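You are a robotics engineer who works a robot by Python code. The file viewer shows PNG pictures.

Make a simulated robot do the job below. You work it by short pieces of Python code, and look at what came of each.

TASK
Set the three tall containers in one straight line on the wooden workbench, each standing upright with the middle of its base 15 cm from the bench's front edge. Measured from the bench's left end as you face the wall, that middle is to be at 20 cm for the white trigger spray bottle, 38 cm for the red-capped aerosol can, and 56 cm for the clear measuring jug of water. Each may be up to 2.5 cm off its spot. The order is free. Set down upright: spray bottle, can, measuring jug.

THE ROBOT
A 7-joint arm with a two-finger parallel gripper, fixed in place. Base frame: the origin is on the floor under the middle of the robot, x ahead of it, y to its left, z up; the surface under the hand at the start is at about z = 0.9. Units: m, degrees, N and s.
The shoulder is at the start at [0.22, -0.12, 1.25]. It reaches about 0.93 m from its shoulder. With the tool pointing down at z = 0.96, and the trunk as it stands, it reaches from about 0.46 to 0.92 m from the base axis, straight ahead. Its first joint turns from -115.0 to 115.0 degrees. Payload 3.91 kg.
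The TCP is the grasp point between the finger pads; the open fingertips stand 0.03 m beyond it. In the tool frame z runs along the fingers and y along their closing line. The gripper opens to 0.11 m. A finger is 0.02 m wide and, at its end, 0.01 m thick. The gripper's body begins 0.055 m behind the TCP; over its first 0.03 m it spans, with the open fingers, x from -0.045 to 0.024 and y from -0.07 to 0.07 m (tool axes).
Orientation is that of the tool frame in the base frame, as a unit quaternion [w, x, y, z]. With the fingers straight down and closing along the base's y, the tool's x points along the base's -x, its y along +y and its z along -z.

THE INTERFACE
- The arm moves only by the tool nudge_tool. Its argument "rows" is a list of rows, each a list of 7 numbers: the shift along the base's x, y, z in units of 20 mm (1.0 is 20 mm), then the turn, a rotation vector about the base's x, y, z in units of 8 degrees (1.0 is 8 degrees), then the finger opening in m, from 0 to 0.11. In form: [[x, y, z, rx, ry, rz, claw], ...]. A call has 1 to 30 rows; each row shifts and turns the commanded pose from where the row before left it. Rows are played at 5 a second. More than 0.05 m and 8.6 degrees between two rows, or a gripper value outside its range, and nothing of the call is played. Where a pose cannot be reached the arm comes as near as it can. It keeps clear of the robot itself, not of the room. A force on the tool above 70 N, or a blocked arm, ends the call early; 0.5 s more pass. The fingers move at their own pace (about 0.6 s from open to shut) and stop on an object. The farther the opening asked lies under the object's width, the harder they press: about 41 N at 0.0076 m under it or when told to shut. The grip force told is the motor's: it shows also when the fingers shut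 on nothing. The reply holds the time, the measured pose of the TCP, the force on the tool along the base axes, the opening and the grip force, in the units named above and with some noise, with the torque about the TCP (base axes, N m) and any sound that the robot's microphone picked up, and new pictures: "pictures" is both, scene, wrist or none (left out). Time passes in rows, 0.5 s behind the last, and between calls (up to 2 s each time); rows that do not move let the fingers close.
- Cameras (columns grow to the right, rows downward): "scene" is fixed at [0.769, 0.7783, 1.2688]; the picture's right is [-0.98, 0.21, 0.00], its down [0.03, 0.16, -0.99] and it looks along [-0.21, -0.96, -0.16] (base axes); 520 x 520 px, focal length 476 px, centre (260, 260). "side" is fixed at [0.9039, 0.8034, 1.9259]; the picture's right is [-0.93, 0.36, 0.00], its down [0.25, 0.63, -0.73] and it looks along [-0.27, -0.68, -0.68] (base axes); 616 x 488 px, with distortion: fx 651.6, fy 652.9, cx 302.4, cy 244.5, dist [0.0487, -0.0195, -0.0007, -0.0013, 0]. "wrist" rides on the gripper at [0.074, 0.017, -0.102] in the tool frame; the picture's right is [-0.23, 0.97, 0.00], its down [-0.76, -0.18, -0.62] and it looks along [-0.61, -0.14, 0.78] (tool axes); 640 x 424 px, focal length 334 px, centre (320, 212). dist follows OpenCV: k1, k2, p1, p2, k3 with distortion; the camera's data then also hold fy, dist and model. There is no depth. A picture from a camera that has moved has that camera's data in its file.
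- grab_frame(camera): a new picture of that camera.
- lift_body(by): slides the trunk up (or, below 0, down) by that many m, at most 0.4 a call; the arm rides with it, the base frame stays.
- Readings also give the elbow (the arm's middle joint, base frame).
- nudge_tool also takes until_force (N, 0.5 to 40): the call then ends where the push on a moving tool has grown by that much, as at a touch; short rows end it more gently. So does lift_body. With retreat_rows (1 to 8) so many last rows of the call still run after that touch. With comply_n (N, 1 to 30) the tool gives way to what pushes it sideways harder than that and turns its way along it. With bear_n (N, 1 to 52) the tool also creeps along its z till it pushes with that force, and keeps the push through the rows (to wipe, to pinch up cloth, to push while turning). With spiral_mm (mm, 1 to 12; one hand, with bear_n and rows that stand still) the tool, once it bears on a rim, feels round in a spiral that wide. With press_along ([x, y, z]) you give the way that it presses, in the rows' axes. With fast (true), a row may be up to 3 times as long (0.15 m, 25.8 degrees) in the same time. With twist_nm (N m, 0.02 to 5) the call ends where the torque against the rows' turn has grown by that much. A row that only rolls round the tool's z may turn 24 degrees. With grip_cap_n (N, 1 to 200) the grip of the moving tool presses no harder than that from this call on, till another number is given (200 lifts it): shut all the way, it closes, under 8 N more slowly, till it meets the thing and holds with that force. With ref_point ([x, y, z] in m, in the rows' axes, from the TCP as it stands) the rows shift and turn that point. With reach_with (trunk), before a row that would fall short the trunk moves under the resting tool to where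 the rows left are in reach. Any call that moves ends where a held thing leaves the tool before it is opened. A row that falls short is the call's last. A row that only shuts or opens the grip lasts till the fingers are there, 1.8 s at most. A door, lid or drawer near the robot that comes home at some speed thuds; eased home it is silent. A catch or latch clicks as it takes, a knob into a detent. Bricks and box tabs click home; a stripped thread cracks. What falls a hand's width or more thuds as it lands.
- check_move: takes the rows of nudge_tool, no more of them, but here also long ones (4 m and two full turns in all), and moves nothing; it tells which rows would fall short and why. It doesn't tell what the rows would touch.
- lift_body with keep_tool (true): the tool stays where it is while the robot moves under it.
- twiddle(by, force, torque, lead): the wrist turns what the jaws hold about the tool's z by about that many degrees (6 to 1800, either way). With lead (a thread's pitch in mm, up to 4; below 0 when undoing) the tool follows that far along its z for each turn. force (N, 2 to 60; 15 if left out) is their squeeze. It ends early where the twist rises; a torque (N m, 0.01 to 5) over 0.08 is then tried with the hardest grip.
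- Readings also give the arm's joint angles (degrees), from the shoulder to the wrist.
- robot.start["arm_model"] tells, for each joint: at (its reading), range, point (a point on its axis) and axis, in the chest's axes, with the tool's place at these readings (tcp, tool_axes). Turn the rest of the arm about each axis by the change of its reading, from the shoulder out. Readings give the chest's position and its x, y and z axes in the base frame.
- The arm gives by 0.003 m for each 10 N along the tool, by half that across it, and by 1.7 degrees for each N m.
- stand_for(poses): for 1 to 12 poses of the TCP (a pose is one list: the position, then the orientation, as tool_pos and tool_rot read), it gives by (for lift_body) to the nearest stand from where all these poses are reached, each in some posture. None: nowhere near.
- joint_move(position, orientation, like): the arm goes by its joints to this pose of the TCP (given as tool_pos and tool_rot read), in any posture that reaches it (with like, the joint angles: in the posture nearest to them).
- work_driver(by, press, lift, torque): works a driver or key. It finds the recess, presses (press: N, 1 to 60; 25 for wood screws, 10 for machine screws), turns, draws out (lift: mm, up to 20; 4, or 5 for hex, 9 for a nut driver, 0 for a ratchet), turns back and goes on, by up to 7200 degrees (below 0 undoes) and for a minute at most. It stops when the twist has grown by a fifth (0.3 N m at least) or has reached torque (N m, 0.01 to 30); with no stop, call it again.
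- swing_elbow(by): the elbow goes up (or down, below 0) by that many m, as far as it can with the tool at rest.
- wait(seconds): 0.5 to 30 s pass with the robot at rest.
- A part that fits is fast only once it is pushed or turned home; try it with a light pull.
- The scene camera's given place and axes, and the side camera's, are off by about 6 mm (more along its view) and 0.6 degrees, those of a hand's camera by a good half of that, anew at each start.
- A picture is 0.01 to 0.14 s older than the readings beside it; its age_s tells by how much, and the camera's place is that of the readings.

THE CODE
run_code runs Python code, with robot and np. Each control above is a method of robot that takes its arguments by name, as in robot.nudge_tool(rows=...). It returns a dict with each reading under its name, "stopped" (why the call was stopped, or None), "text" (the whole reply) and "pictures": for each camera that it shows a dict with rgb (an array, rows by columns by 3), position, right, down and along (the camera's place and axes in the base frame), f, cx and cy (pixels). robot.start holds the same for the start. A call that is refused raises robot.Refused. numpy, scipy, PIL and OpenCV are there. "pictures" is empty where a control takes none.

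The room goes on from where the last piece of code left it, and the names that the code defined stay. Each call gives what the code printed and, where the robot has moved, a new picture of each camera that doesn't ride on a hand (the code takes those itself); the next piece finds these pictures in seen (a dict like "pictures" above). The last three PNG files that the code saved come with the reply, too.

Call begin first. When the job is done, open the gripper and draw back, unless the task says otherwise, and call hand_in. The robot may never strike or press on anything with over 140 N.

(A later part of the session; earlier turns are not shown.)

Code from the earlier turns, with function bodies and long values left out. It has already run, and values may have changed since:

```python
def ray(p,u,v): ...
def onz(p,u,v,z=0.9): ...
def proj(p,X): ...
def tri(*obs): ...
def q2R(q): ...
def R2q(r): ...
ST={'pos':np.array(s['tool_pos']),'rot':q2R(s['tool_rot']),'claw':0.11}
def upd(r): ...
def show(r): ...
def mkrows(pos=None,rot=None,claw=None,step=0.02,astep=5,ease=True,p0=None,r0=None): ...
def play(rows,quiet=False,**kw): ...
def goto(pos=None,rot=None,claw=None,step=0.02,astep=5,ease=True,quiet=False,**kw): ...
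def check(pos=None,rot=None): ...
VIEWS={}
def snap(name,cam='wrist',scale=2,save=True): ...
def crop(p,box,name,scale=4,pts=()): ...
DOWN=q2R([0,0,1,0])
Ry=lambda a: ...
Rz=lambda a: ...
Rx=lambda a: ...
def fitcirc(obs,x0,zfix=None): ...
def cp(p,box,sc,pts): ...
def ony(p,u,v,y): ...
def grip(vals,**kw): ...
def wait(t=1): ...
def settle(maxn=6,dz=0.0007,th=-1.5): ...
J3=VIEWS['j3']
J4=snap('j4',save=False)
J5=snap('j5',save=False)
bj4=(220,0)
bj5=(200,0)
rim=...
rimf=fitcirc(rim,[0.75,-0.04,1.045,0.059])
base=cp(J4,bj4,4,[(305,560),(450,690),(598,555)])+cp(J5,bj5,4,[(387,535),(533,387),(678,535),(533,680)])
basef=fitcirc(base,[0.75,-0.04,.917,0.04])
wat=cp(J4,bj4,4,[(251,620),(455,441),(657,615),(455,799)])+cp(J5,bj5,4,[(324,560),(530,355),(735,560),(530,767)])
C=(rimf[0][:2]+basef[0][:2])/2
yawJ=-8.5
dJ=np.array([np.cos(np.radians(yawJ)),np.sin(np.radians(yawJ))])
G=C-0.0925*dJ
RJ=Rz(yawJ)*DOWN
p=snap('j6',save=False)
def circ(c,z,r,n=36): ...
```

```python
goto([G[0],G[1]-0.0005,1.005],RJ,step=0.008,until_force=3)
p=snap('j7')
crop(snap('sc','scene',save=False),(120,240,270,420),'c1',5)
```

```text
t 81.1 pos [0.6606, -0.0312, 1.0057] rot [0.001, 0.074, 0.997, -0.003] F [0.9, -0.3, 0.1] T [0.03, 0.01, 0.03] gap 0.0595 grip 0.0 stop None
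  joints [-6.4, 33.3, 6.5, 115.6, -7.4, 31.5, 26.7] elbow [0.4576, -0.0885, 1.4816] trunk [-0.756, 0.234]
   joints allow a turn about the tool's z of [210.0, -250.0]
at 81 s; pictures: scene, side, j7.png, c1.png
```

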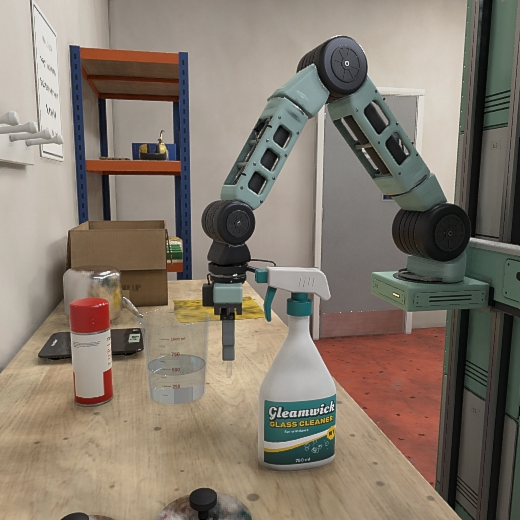

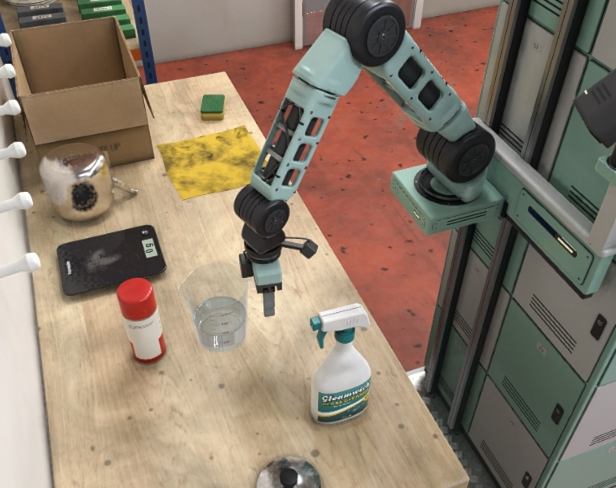

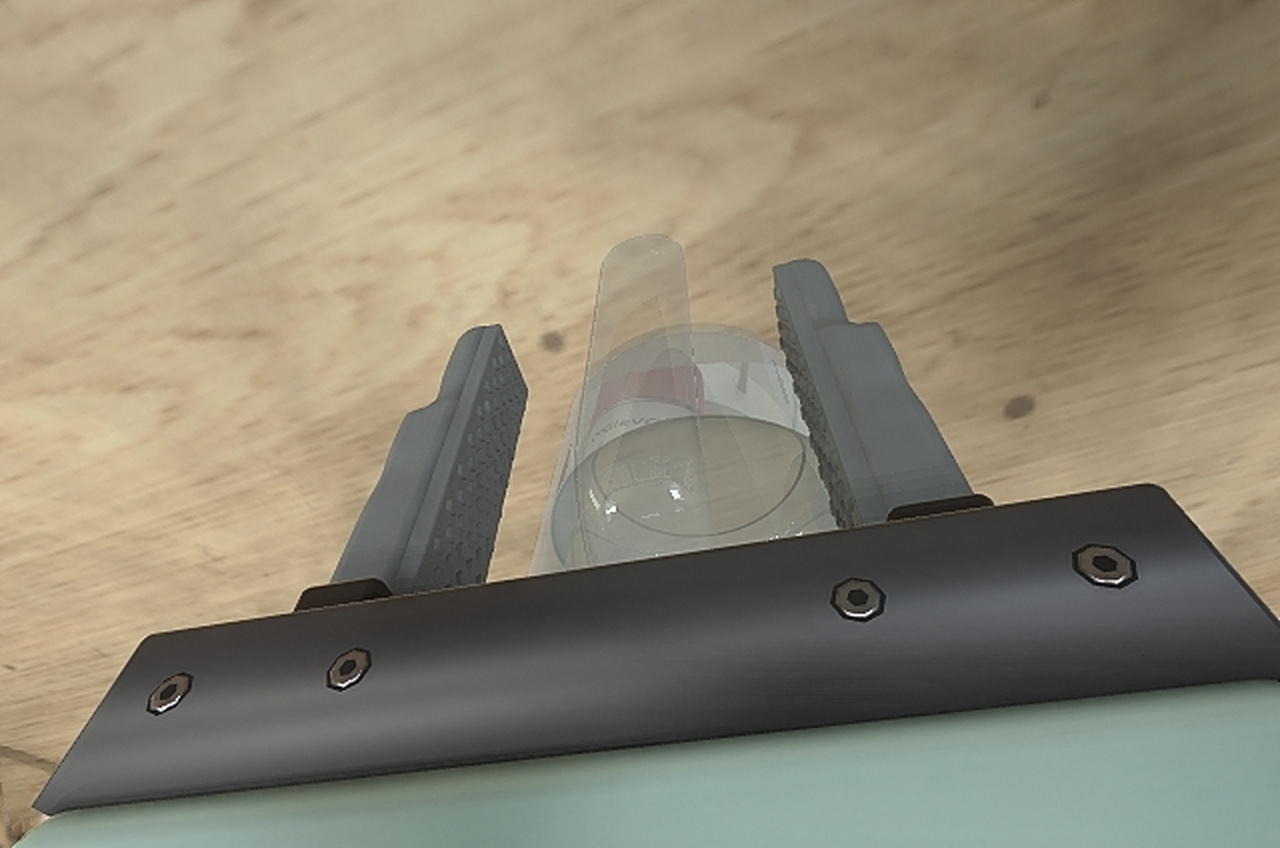

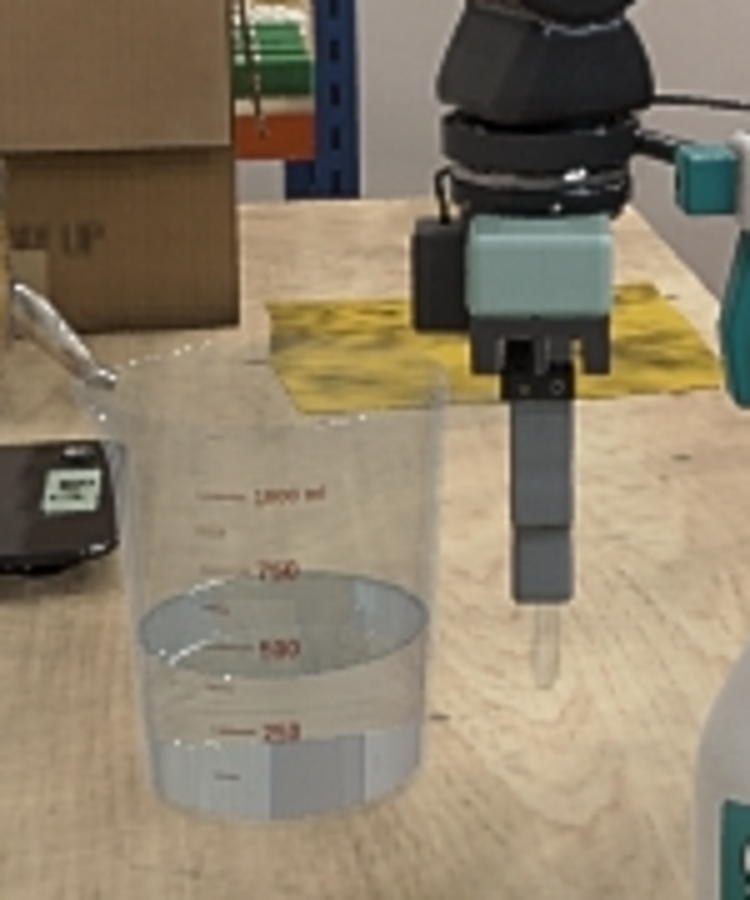

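```python
goto([G[0],G[1]-0.0005,1.004],RJ,quiet=True)
grip([0.05,0.04,0.032,0.027,0.023,0.019,0.012,0.004,0,0,0])
GJ=ST['pos'].copy();GJR=ST['rot']
pa=snap('j8',save=False)
if 0.017<ST['last']['finger_gap']<0.026:
    goto(GJ+[0,0,0.015],RJ,step=0.003)
    wait(1.5)
snap('j9')
crop(snap('sc','scene',save=False),(120,240,270,420),'c1',5)
```

```text
t 84.8 pos [0.6608, -0.0298, 1.0046] rot [-0.002, 0.076, 0.997, 0.001] F [-0.5, 0.0, 0.2] T [-0.06, -0.05, -0.07] gap 0.0216 grip 40.7 stop None
  joints [-6.1, 33.5, 6.9, 115.6, -7.0, 31.4, 26.4] elbow [0.4612, -0.0908, 1.4806] trunk [-0.756, 0.234]
   mean force [-0.36, 0.01, 0.15]
   joints allow a turn about the tool's z of [210.0, -250.0]
t 86.6 pos [0.6602, -0.0285, 1.0181] rot [-0.004, 0.075, 0.997, 0.001] F [0.5, -0.5, -5.8] T [0.05, 0.46, 0.03] gap 0.0216 grip 41.1 stop None
  joints [-5.9, 31.8, 7.2, 115.2, -6.6, 33.7, 26.0] elbow [0.4513, -0.089, 1.4837] trunk [-0.756, 0.234]
   joints allow a turn about the tool's z of [210.0, -250.0]
t 88.1 pos [0.6603, -0.0289, 1.0184] rot [0.002, 0.074, 0.997, 0.0] F [-0.6, 0.4, -5.3] T [0.09, 0.5, 0.0] gap 0.0216 grip 40.5 stop None
  joints [-6.2, 31.6, 7.0, 115.6, -6.9, 33.1, 26.3] elbow [0.4487, -0.0917, 1.4897] trunk [-0.756, 0.234]
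   mean force [-0.09, 0.02, -5.5]
at 88 s; pictures: scene, side, j9.png, c1.png
```

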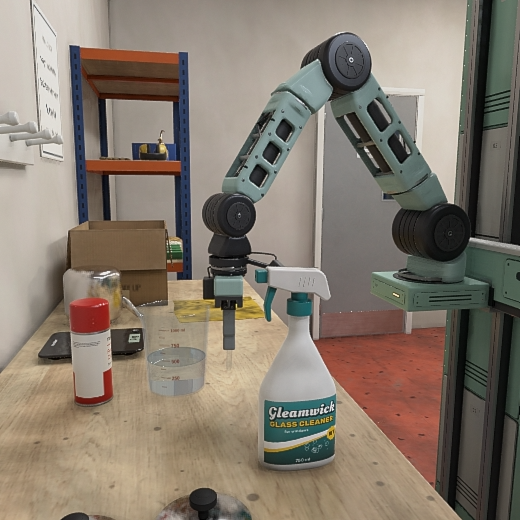

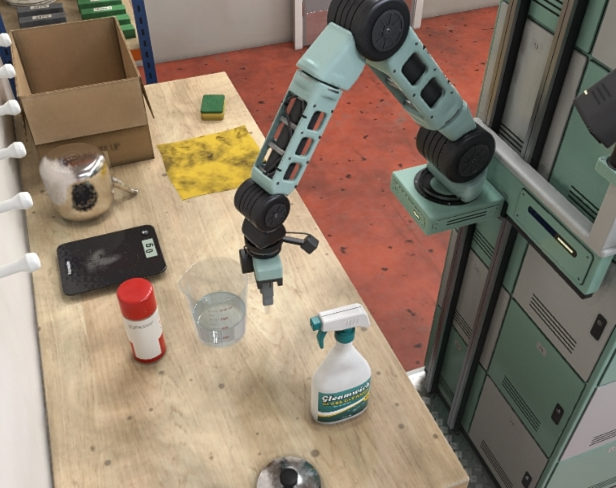

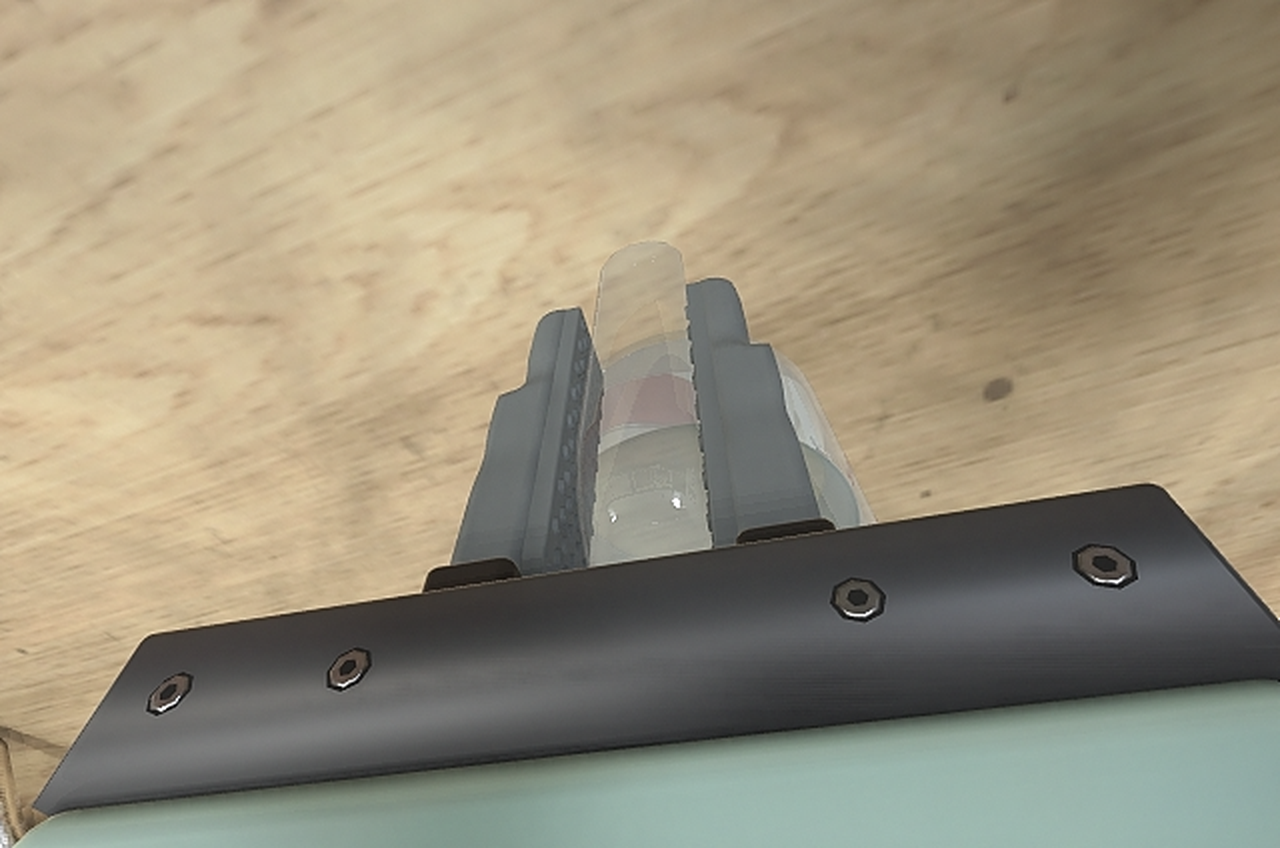

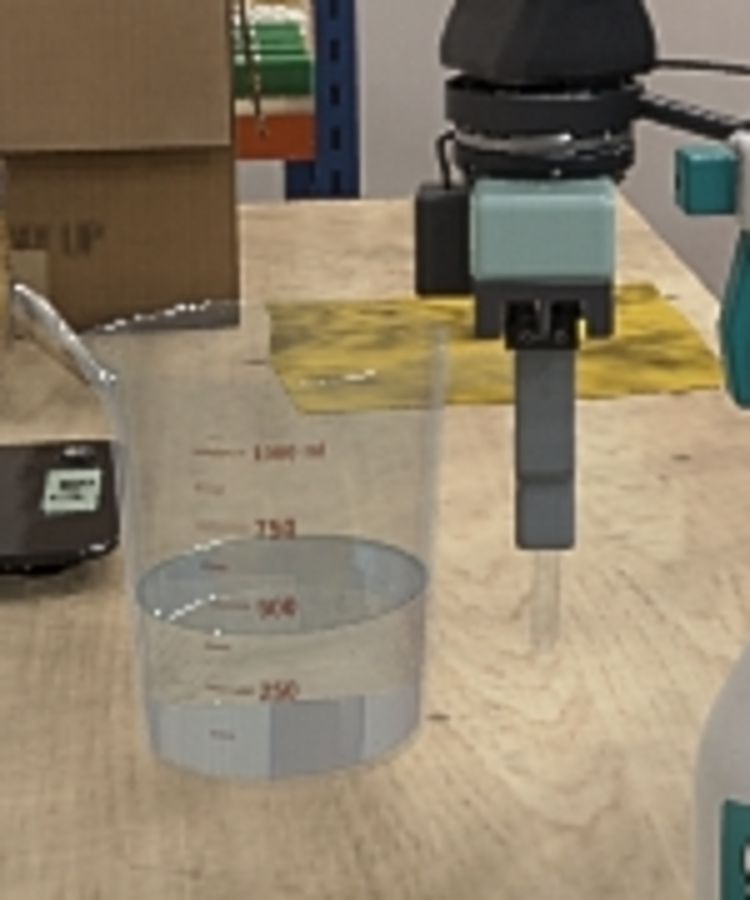

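```python
goto(GJ+[0,0,0.028],RJ,step=0.004,quiet=True)
TJ=np.array([0.60-0.0915,-0.161,GJ[2]])
goto(TJ+[0,0,0.028],DOWN,step=0.008)
wait(1)
snap('j10')
crop(snap('sc','scene',save=False),(170,220,320,400),'c1',5)
```

```text
t 96.5 pos [0.508, -0.163, 1.0324] rot [0.001, -0.002, 1.0, 0.0] F [-0.3, 0.5, -5.3] T [0.0, 0.5, 0.02] gap 0.0216 grip 41.1 stop None
  joints [17.0, 15.0, 9.3, 144.3, -6.1, 21.0, -2.5] elbow [0.351, -0.155, 1.541] trunk [-0.756, 0.234]
   joints allow a turn about the tool's z of [250.0, -230.0]
t 97.5 pos [0.5079, -0.1629, 1.0324] rot [0.001, -0.002, 1.0, 0.001] F [-0.4, 0.1, -6.2] T [0.0, 0.48, -0.03] gap 0.0216 grip 41.0 stop None
  joints [17.0, 15.0, 9.3, 144.3, -6.1, 21.0, -2.5] elbow [0.351, -0.155, 1.541] trunk [-0.756, 0.234]
   mean force [-0.01, -0.04, -5.66]
at 98 s; pictures: scene, side, j10.png, c1.png
```

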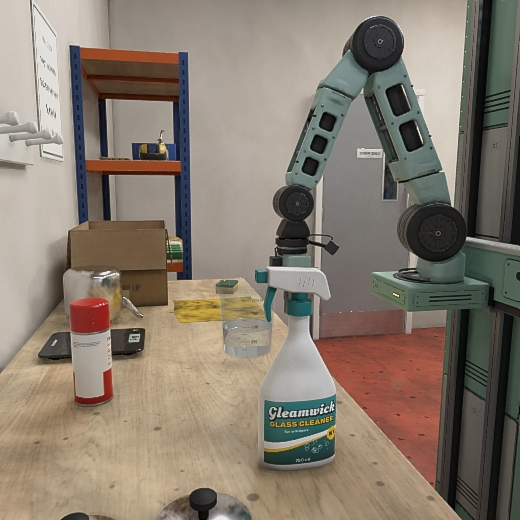

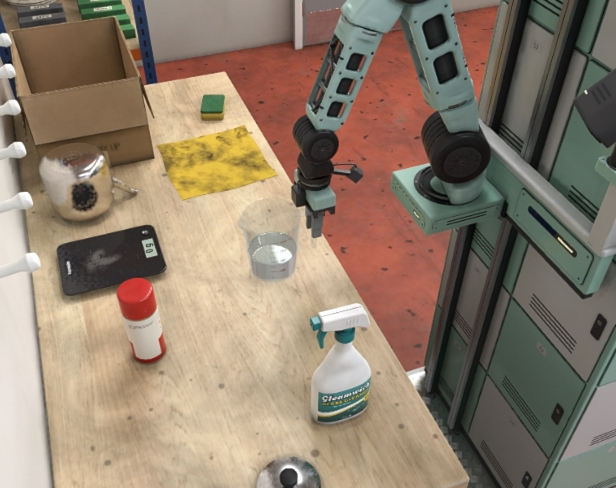

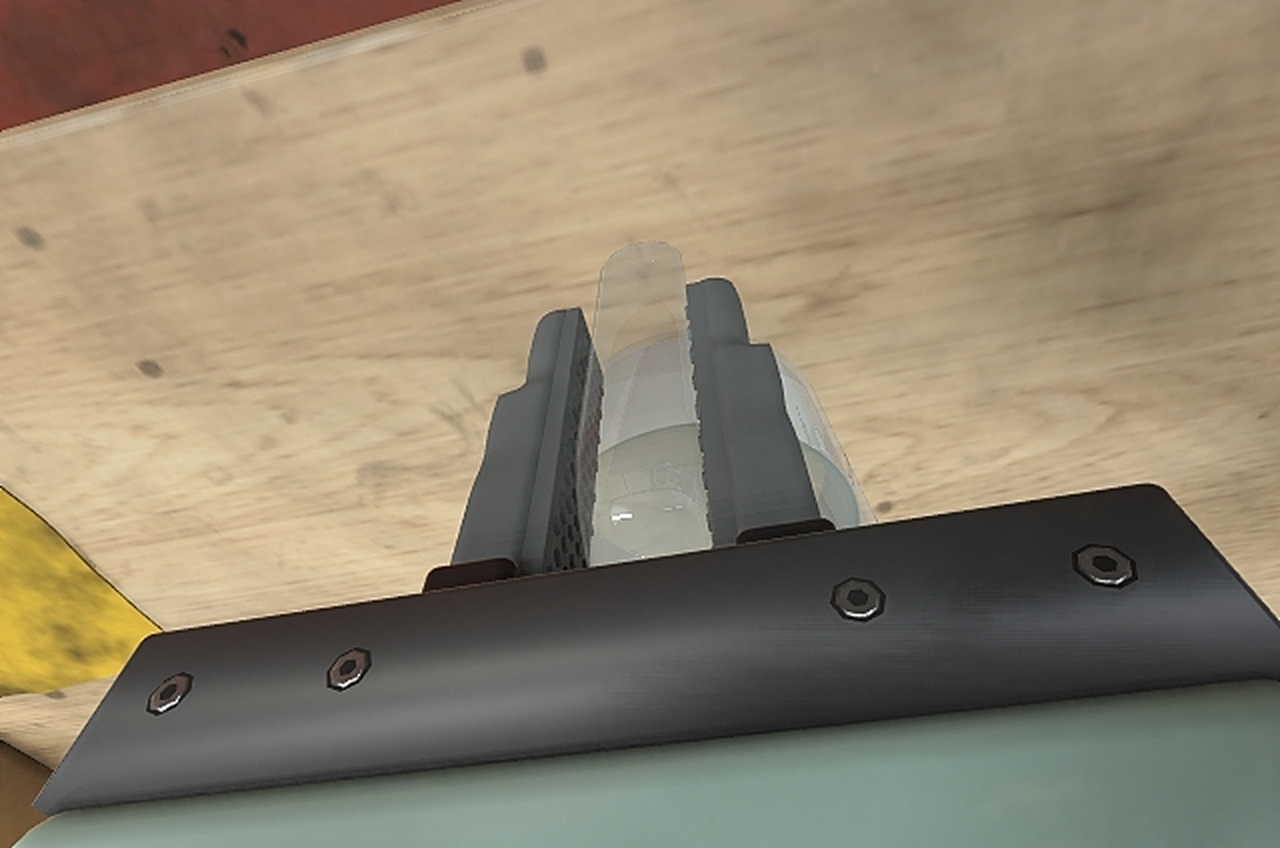

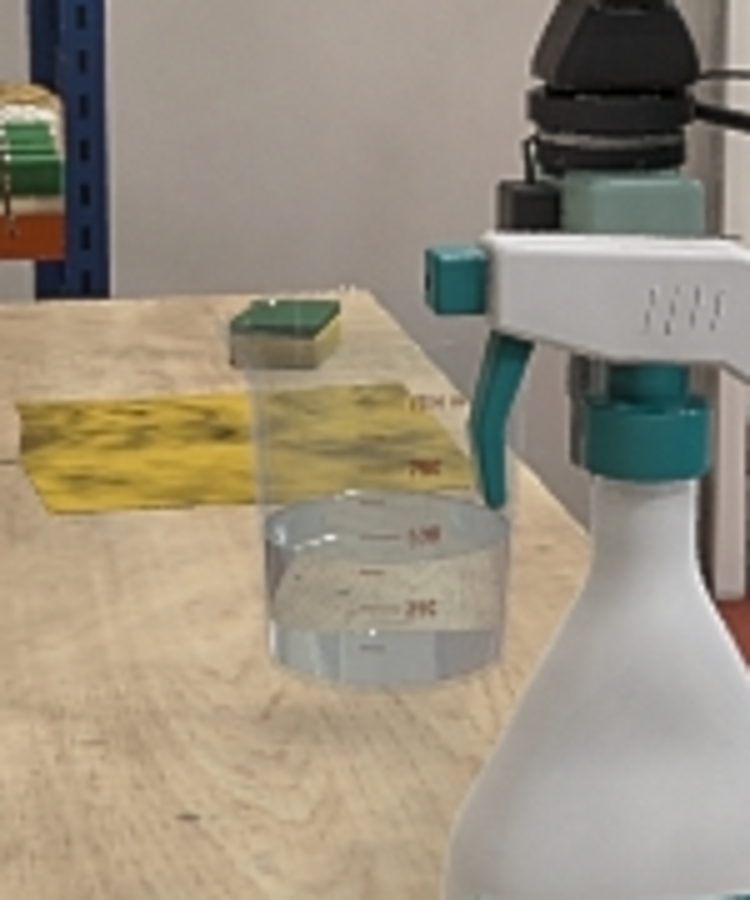

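```python
check(TJ+[0,0,-0.005],DOWN)
goto(TJ+[0,0,0.008],DOWN,step=0.004)
r=goto(TJ+[0,0,-0.004],DOWN,step=0.001,ease=False,until_force=4)
r=wait(0.5)
if r['mean force'][2]<-1.5: print(settle())
snap('j11')
```

```text
every row is in reach
t 99.4 pos [0.5107, -0.1608, 1.0124] rot [0.001, -0.002, 1.0, 0.0] F [-0.1, -0.2, -5.9] T [0.0, 0.5, 0.05] gap 0.0216 grip 41.4 stop None
  joints [15.0, 18.8, 7.6, 144.5, -7.7, 16.9, -0.6] elbow [0.3763, -0.1546, 1.5318] trunk [-0.756, 0.234]
   joints allow a turn about the tool's z of [250.0, -230.0]
t 102.5 pos [0.5078, -0.1611, 1.0035] rot [0.0, 0.002, 1.0, 0.0] F [0.0, 0.0, -5.0] T [-0.06, 0.38, -0.01] gap 0.0216 grip 41.0 stop stopped in row 13: the force on the tool changed by as much as was asked; the commanded pose now lies on the row's line, as far along as the tool got
  joints [13.8, 20.2, 6.3, 145.2, -8.5, 14.8, 0.5] elbow [0.3839, -0.1599, 1.5269] trunk [-0.757, 0.233]
   joints allow a turn about the tool's z of [250.0, -240.0]
   stopped in row 13 the force on the tool changed by as much as was asked; the commanded pose now lies on the row's line, as far along as the tool got
t 103.0 pos [0.508, -0.1607, 1.0035] rot [0.0, 0.002, 1.0, -0.001] F [-1.1, -1.4, -3.4] T [-0.03, 0.45, -0.02] gap 0.0216 grip 41.0 stop None
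  joints [13.6, 20.3, 6.2, 145.1, -8.5, 14.9, 0.7] elbow [0.3827, -0.1576, 1.5287] trunk [-0.757, 0.233]
   mean force [-0.06, -0.02, -3.63]
[0.5081, -0.1607, 1.0035] [-0.55, -0.51, -3.51] [-0.01, 0.49, 0.01]
[0.5079, -0.1606, 1.0034] [-1.68, -1.09, 0.0] [-0.02, 0.35, 0.0]
True
at 106 s; pictures: scene, side, j11.png
```

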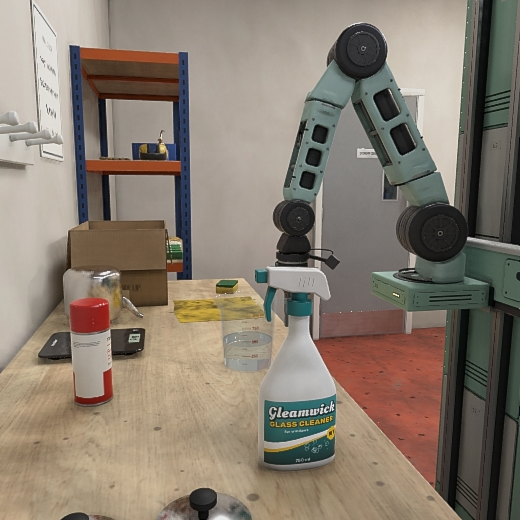

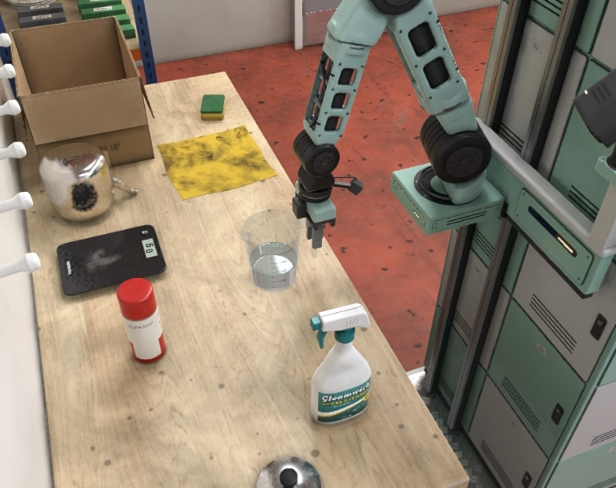

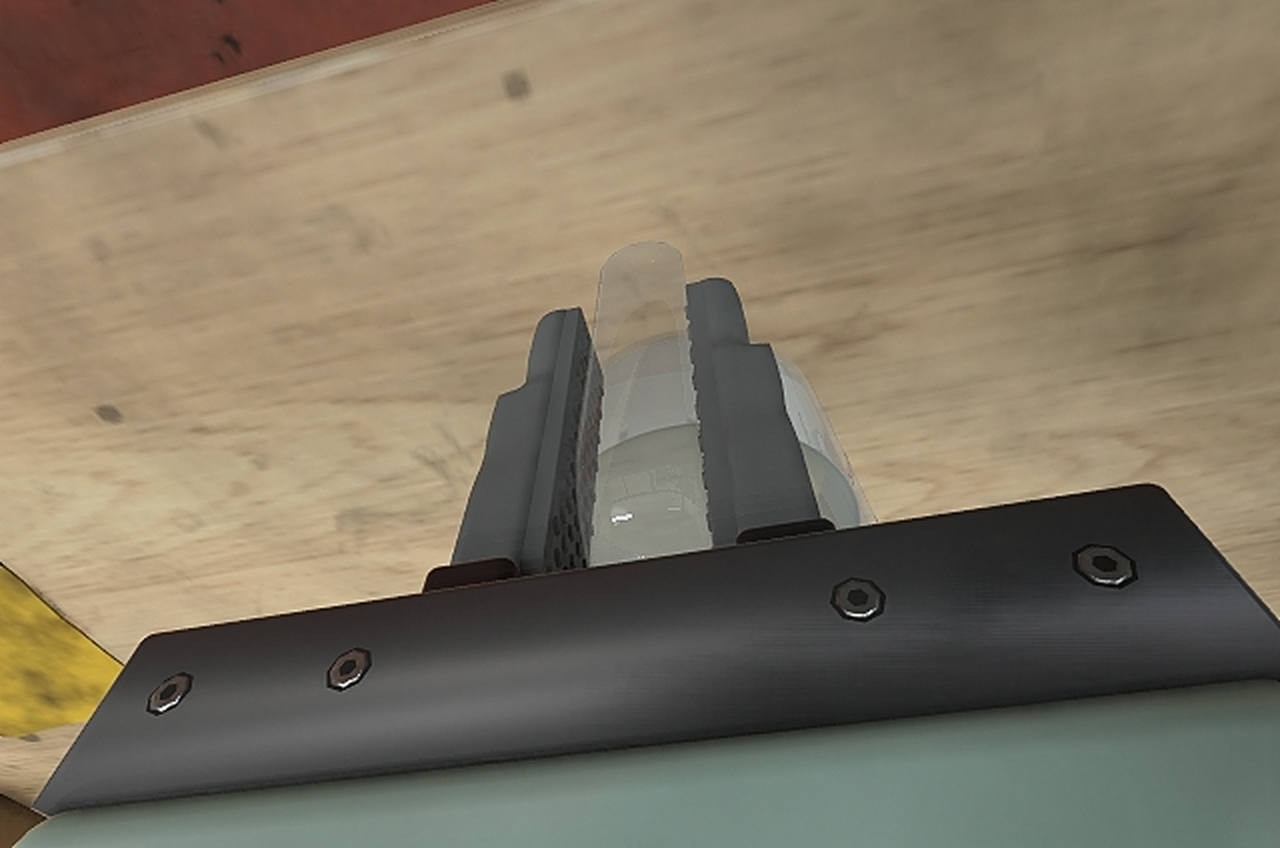

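```python
grip([0.012,0.017,0.020,0.024,0.03,0.04,0.05,0.06,0.06])
goto([0.508,-0.161,1.10],DOWN,step=0.01)
goto([0.56,-0.16,1.20],DOWN,claw=0.11,step=0.02)
snap('j12')
```

```text
t 109.0 pos [0.5076, -0.161, 1.0033] rot [0.001, 0.002, 1.0, 0.0] F [-0.3, 0.7, 0.1] T [0.01, 0.03, 0.0] gap 0.0596 grip 0.0 stop None
  joints [14.0, 20.3, 6.5, 145.2, -8.3, 14.6, 0.3] elbow [0.3839, -0.1582, 1.5281] trunk [-0.757, 0.233]
   mean force [0.14, -0.14, -0.91]
   joints allow a turn about the tool's z of [250.0, -240.0]
t 112.1 pos [0.5081, -0.1607, 1.0987] rot [-0.002, 0.002, 1.0, 0.0] F [-0.3, -0.6, -0.3] T [0.01, -0.01, -0.01] gap 0.0596 grip 0.1 stop None
  joints [17.8, 4.3, 10.2, 140.8, -1.4, 35.1, -6.3] elbow [0.2875, -0.135, 1.5589] trunk [-0.757, 0.233]
   joints allow a turn about the tool's z of [180.0, -170.0]
t 114.2 pos [0.561, -0.1606, 1.1994] rot [0.0, -0.003, 1.0, 0.0] F [-0.7, 0.0, 0.8] T [0.0, -0.02, 0.03] gap 0.1097 grip 0.0 stop None
  joints [16.9, 0.3, 10.4, 123.6, -0.1, 56.0, -6.9] elbow [0.2584, -0.1276, 1.5617] trunk [-0.757, 0.233]
   joints allow a turn about the tool's z of [170.0, -160.0]
at 114 s; pictures: scene, side, j12.png
```

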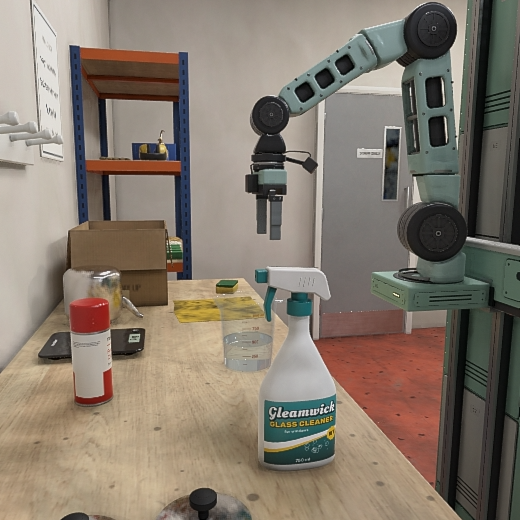

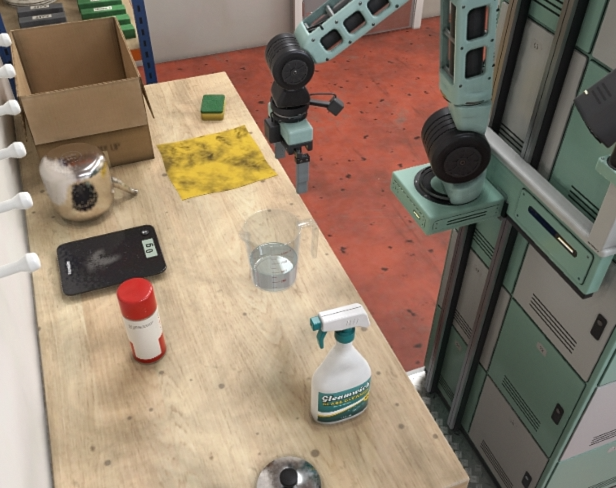

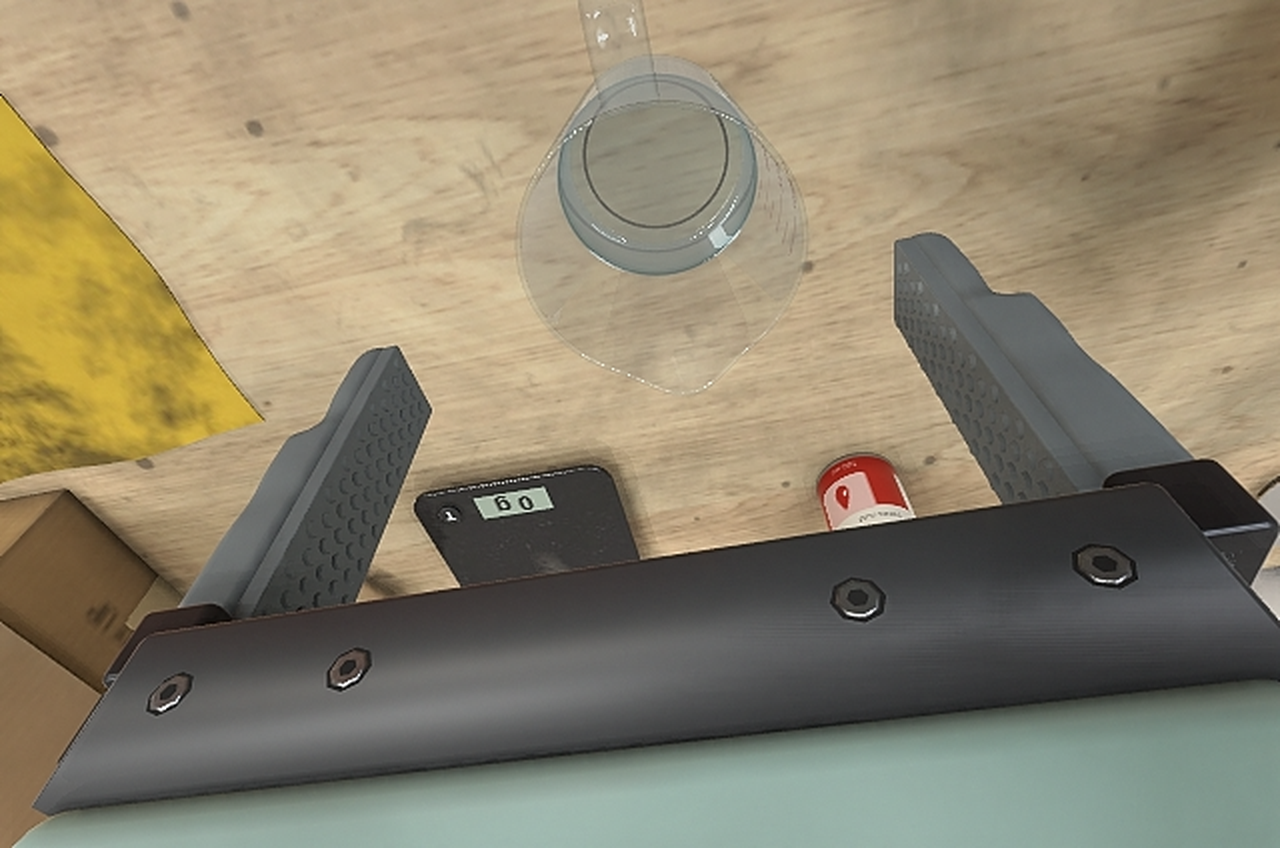

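```python
J12=VIEWS['j12']
print('jug base',fitcirc([(J12,u/2,v/2) for u,v in [(584,155),(655,227),(727,155),(655,84)]],[0.6,-0.16,0.918,0.04],0.918))
print('jug rim',fitcirc([(J12,u/2,v/2) for u,v in [(516,240),(560,140),(655,100),(770,148),(807,235)]],[0.6,-0.16,1.045,0.059],1.045))
goto([0.70,-0.04,1.22],DOWN,step=0.025)
r=robot.lift_body(by=0.20,keep_tool=True);upd(r);show(r)
snap('k1')
CAN=np.array([0.8988,-0.053]);RC=Rz(-10)*Ry(-60)*DOWN;zt=RC.apply([0,0,1]);print(zt)
PG=np.r_[CAN,0.98]-0.010*zt;PT=np.r_[0.60,0.02,0.98]-0.010*zt
def chain(wps):
    rows=[];p0,r0=ST['pos'],ST['rot']
    for p,rr in wps:
        rows+=mkrows(p,rr,None,0.045,8,False,p0,r0);p0,r0=np.array(p),rr
    return rows
rows=chain([(PG-0.08*zt+[0,0,0.15],RC),(PG-0.08*zt,RC),(PG,RC),(PT+[0,0,0.03],RC),(PT,RC),(PT-0.02*zt+[0,0,0.09],RC)])
print(len(rows));print(robot.check_move(rows=rows)['text'])
```

```text
jug base (array([ 0.6023, -0.1612,  0.918 ,  0.0393]), np.float64(0.000616692782893849))
jug rim (array([ 0.6018, -0.1613,  1.045 ,  0.059 ]), np.float64(0.0006116835125712858))
t 117.5 pos [0.6995, -0.0384, 1.2193] rot [-0.001, 0.002, 1.0, 0.0] F [0.2, 0.2, -0.5] T [-0.01, 0.01, 0.0] gap 0.1097 grip 0.0 stop None
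  joints [3.0, 19.7, 16.3, 95.0, -6.0, 66.1, 15.0] elbow [0.3805, -0.1188, 1.53] trunk [-0.757, 0.233]
   joints allow a turn about the tool's z of [170.0, -230.0]
t 121.2 pos [0.6993, -0.0389, 1.219] rot [-0.001, 0.002, 1.0, -0.001] F [0.5, -0.8, -0.1] T [-0.01, -0.02, 0.01] gap 0.1097 grip 0.0 stop None
  joints [0.7, 35.8, 13.5, 107.8, -12.9, 37.9, 20.8] elbow [0.4723, -0.1143, 1.6696] trunk [-0.957, 0.033]
[ 0.8529 -0.1504 -0.5   ]
25
every row is in reach
at 121 s; pictures: scene, side, k1.png
```

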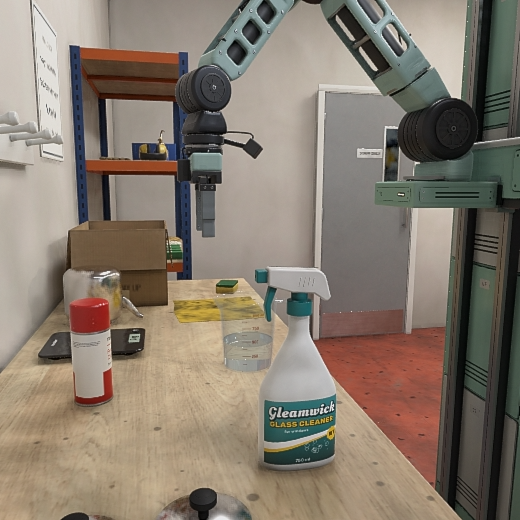

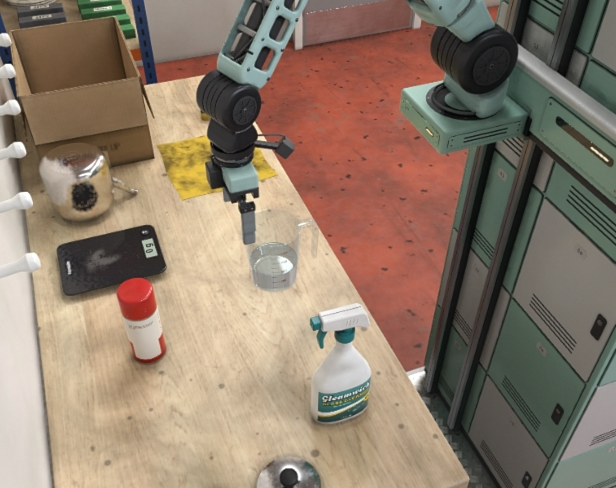

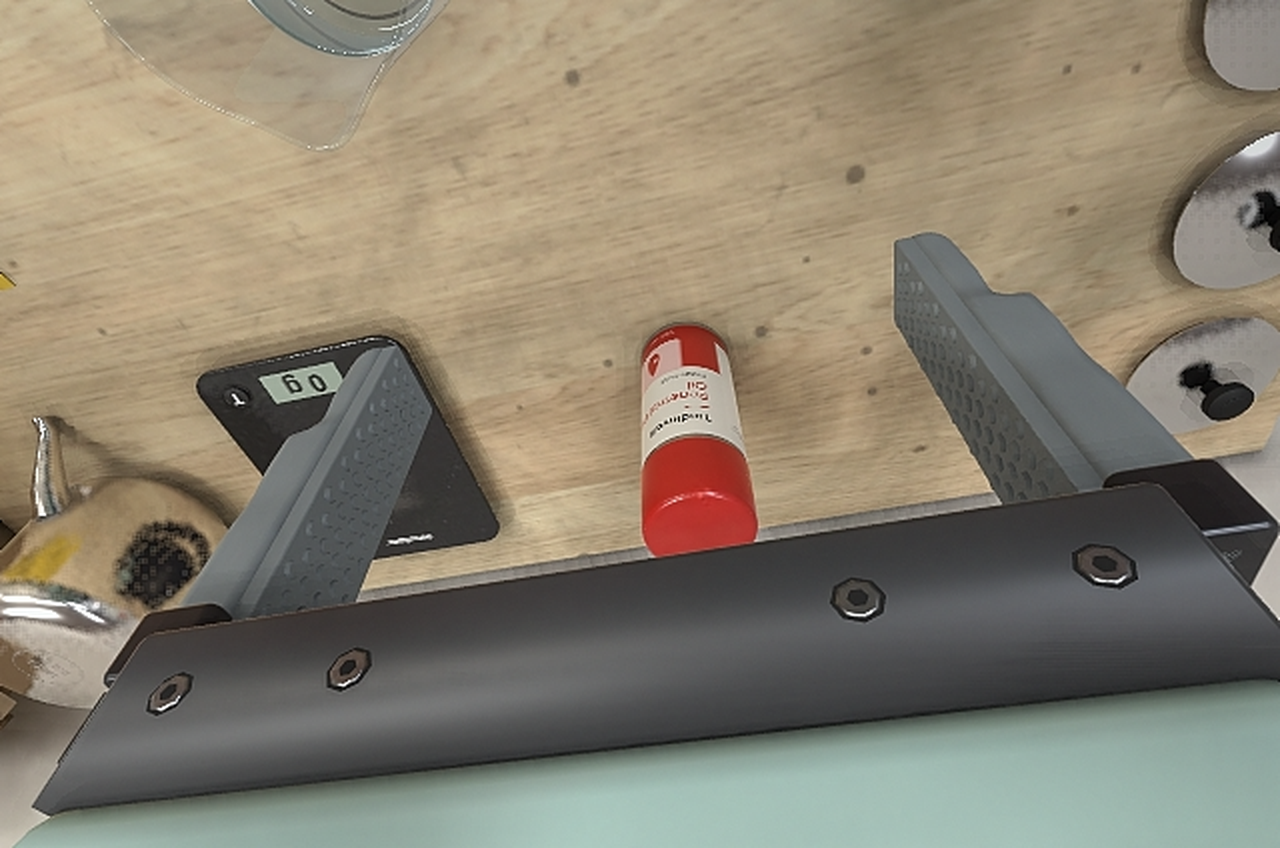

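```python
goto(PG-0.08*zt+[0,0,0.17],RC,step=0.015,astep=3.5)
crop(snap('k2',save=False),(120,0,520,320),'c1',3,circ(CAN,0.9,0.031)+circ(CAN,1.025,0.031)+circ(CAN,1.073,0.031))
```

```text
t 125.7 pos [0.8211, -0.04, 1.1981] rot [0.498, 0.074, 0.863, -0.042] F [-0.2, -0.2, -0.7] T [0.02, 0.0, -0.01] gap 0.1097 grip 0.1 stop None
  joints [-51.5, 60.7, -47.5, 116.0, 4.4, -32.9, 46.4] elbow [0.4562, 0.1338, 1.5475] trunk [-0.957, 0.033]
   joints allow a turn about the tool's z of [270.0, -180.0]
at 126 s; pictures: scene, side, c1.png
```

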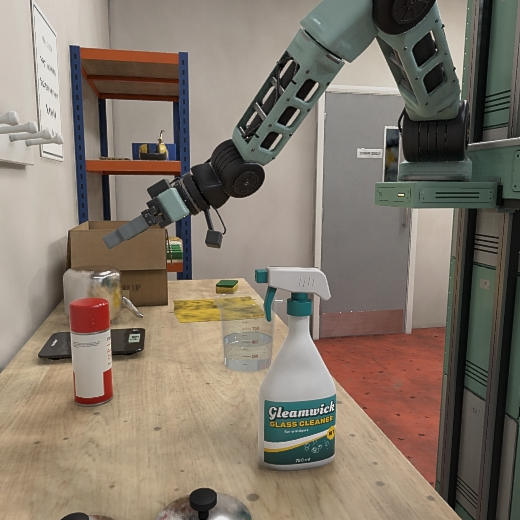

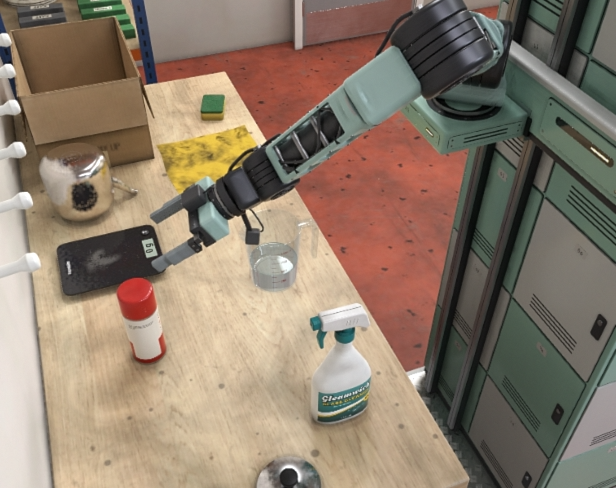

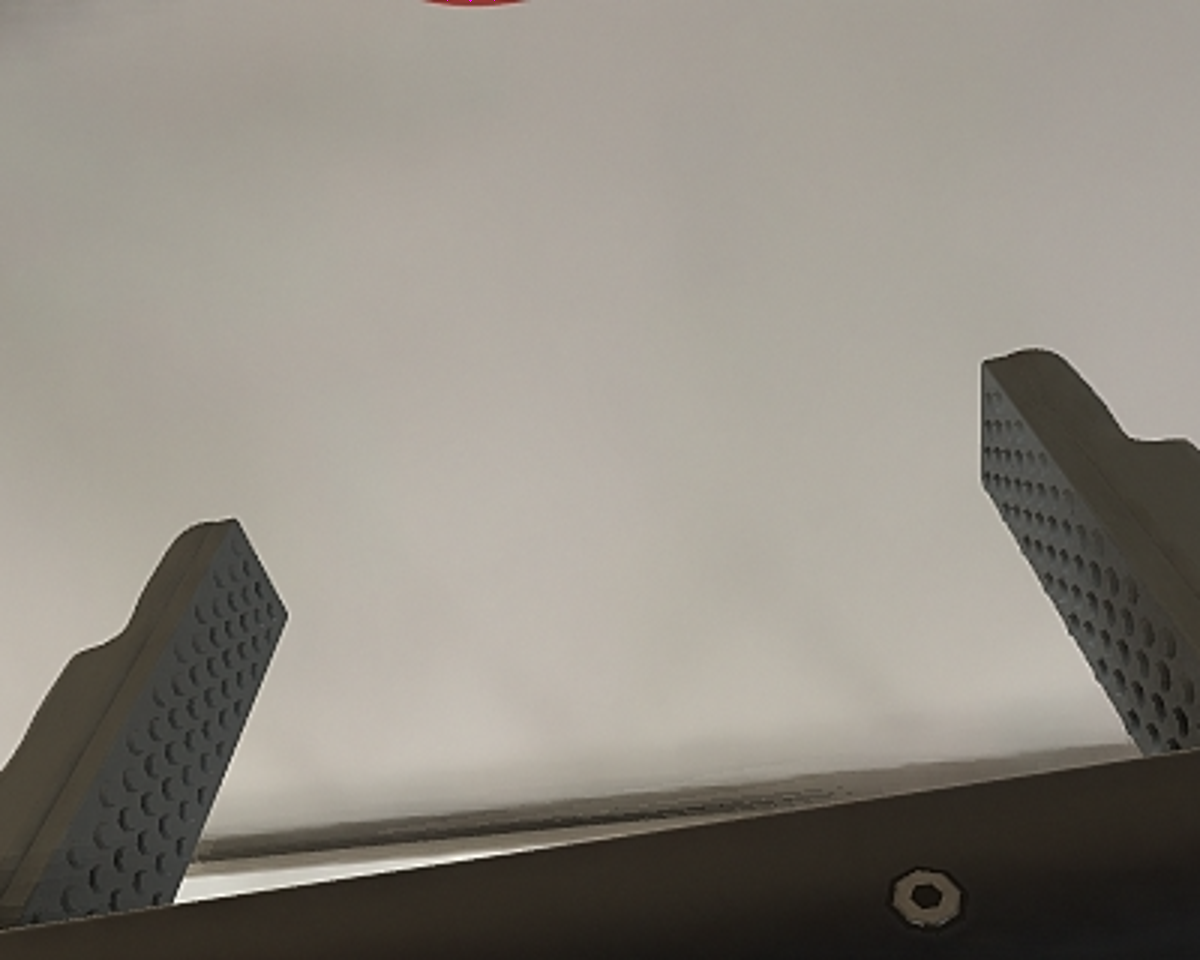

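```python
BOT=np.array([[x,0.2,1.171] for x in np.linspace(0.555,0.66,8)]+circ([0.6,0.2],1.0,0.04,12))
JUG=np.array(circ([0.602,-0.161],1.047,0.06)+[[0.68,-0.161,1.047],[0.505,-0.161,1.037]])
def segd(P,a,b):
    t=np.clip((P-a)@(b-a)/((b-a)@(b-a)),0,1);return np.linalg.norm(P-(a+t[:,None]*(b-a)),axis=1).min()
def clear():
    e=np.array(ST['last']['elbow']);w=ST['pos']-0.205*ST['rot'].apply([0,0,1])
    cam=ST['pos']+ST['rot'].apply([0.085,0.017,-0.11])
    d=[segd(BOT,e,w),segd(BOT,w,ST['pos']),segd(JUG,e,w),segd(JUG,w,ST['pos'])]
    print('pos',ST['pos'],'elbow',e,'axis dist bottle/jug',np.round(d,3),'cam',cam.round(3),'J',ST['last']['joint angles'],ST['last']['stopped'])
    return min(d)
for dz in (0.11,0.055,0.0):
    goto(PG-0.08*zt+[0,0,dz],RC,step=0.012,quiet=True)
    if clear()<0.10: break
crop(snap('k3',save=False),(120,0,520,320),'c1',3,circ(CAN,0.9,0.031)+circ(CAN,1.025,0.031)+circ(CAN,1.073,0.031))
```

```text
pos [ 0.822  -0.0391  1.1339] elbow [0.473  0.1473 1.4847] axis dist bottle/jug [0.211 0.217 0.215 0.191] cam [0.689 0.002 1.116] J [-50.8, 69.9, -45.4, 112.7, 9.2, -35.7, 48.7] None
pos [ 0.822  -0.0402  1.0797] elbow [0.4842 0.152  1.435 ] axis dist bottle/jug [0.182 0.21  0.166 0.153] cam [0.689 0.    1.06 ] J [-49.7, 77.5, -43.1, 108.7, 14.1, -38.7, 48.6] None
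pos [ 0.8225 -0.0394  1.0259] elbow [0.4907 0.1515 1.3853] axis dist bottle/jug [0.155 0.213 0.129 0.123] cam [0.69  0.001 1.008] J [-49.0, 85.9, -41.4, 102.6, 18.7, -38.9, 49.2] None
at 132 s; pictures: scene, side, c1.png
```

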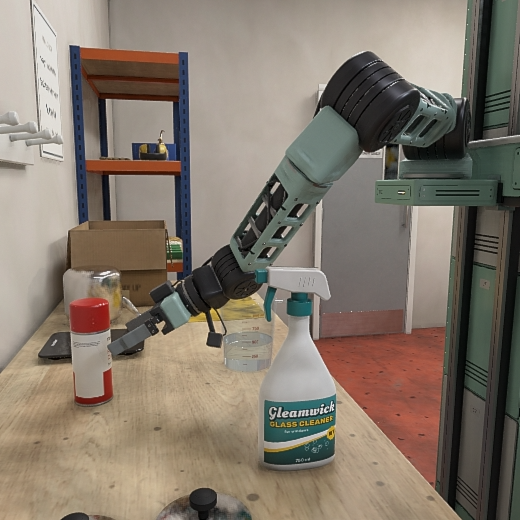

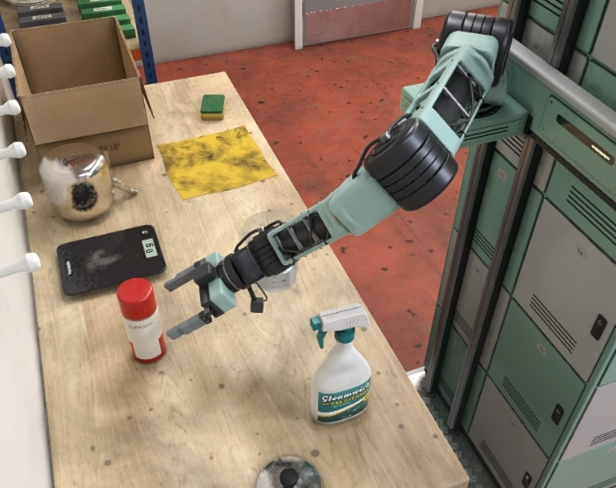

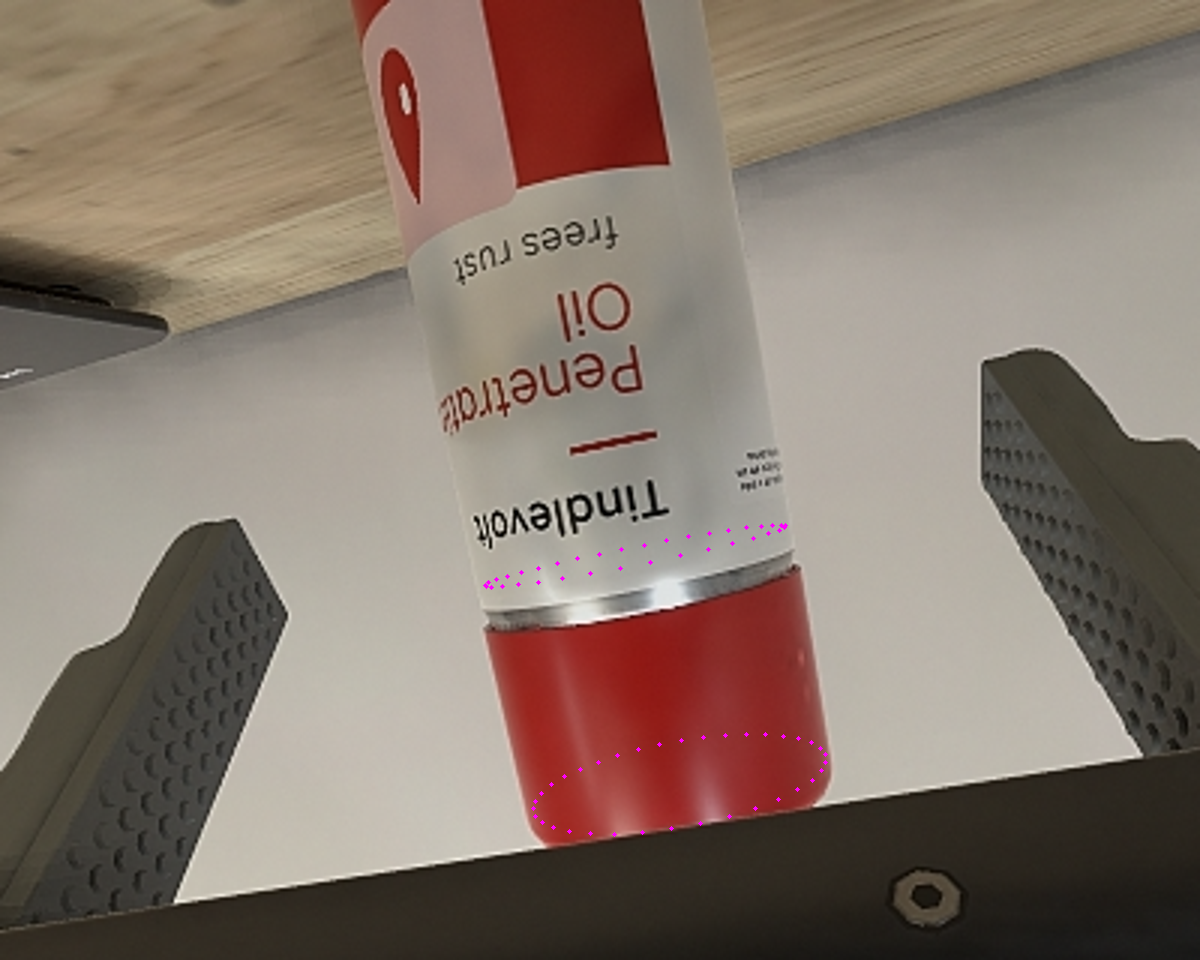

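```python
PG=np.r_[CAN,0.985]-0.011*zt
goto(PG,RC,step=0.008,until_force=2.5);clear()
snap('k4')
crop(snap('sc','scene',save=False),(50,250,250,420),'c1',5)
```

```text
t 135.4 pos [0.8899, -0.0526, 0.9903] rot [0.499, 0.074, 0.862, -0.044] F [0.1, 0.5, -0.8] T [-0.03, -0.01, 0.05] gap 0.1097 grip 0.2 stop None
  joints [-41.4, 92.4, -42.6, 85.3, 19.8, -31.7, 46.3] elbow [0.5232, 0.1088, 1.3444] trunk [-0.961, 0.029]
   joints allow a turn about the tool's z of [250.0, -80.0]
pos [ 0.8899 -0.0526  0.9903] elbow [0.5232 0.1088 1.3444] axis dist bottle/jug [0.161 0.229 0.127 0.127] cam [ 0.757 -0.012  0.971] J [-41.4, 92.4, -42.6, 85.3, 19.8, -31.7, 46.3] None
at 135 s; pictures: scene, side, k4.png, c1.png
```

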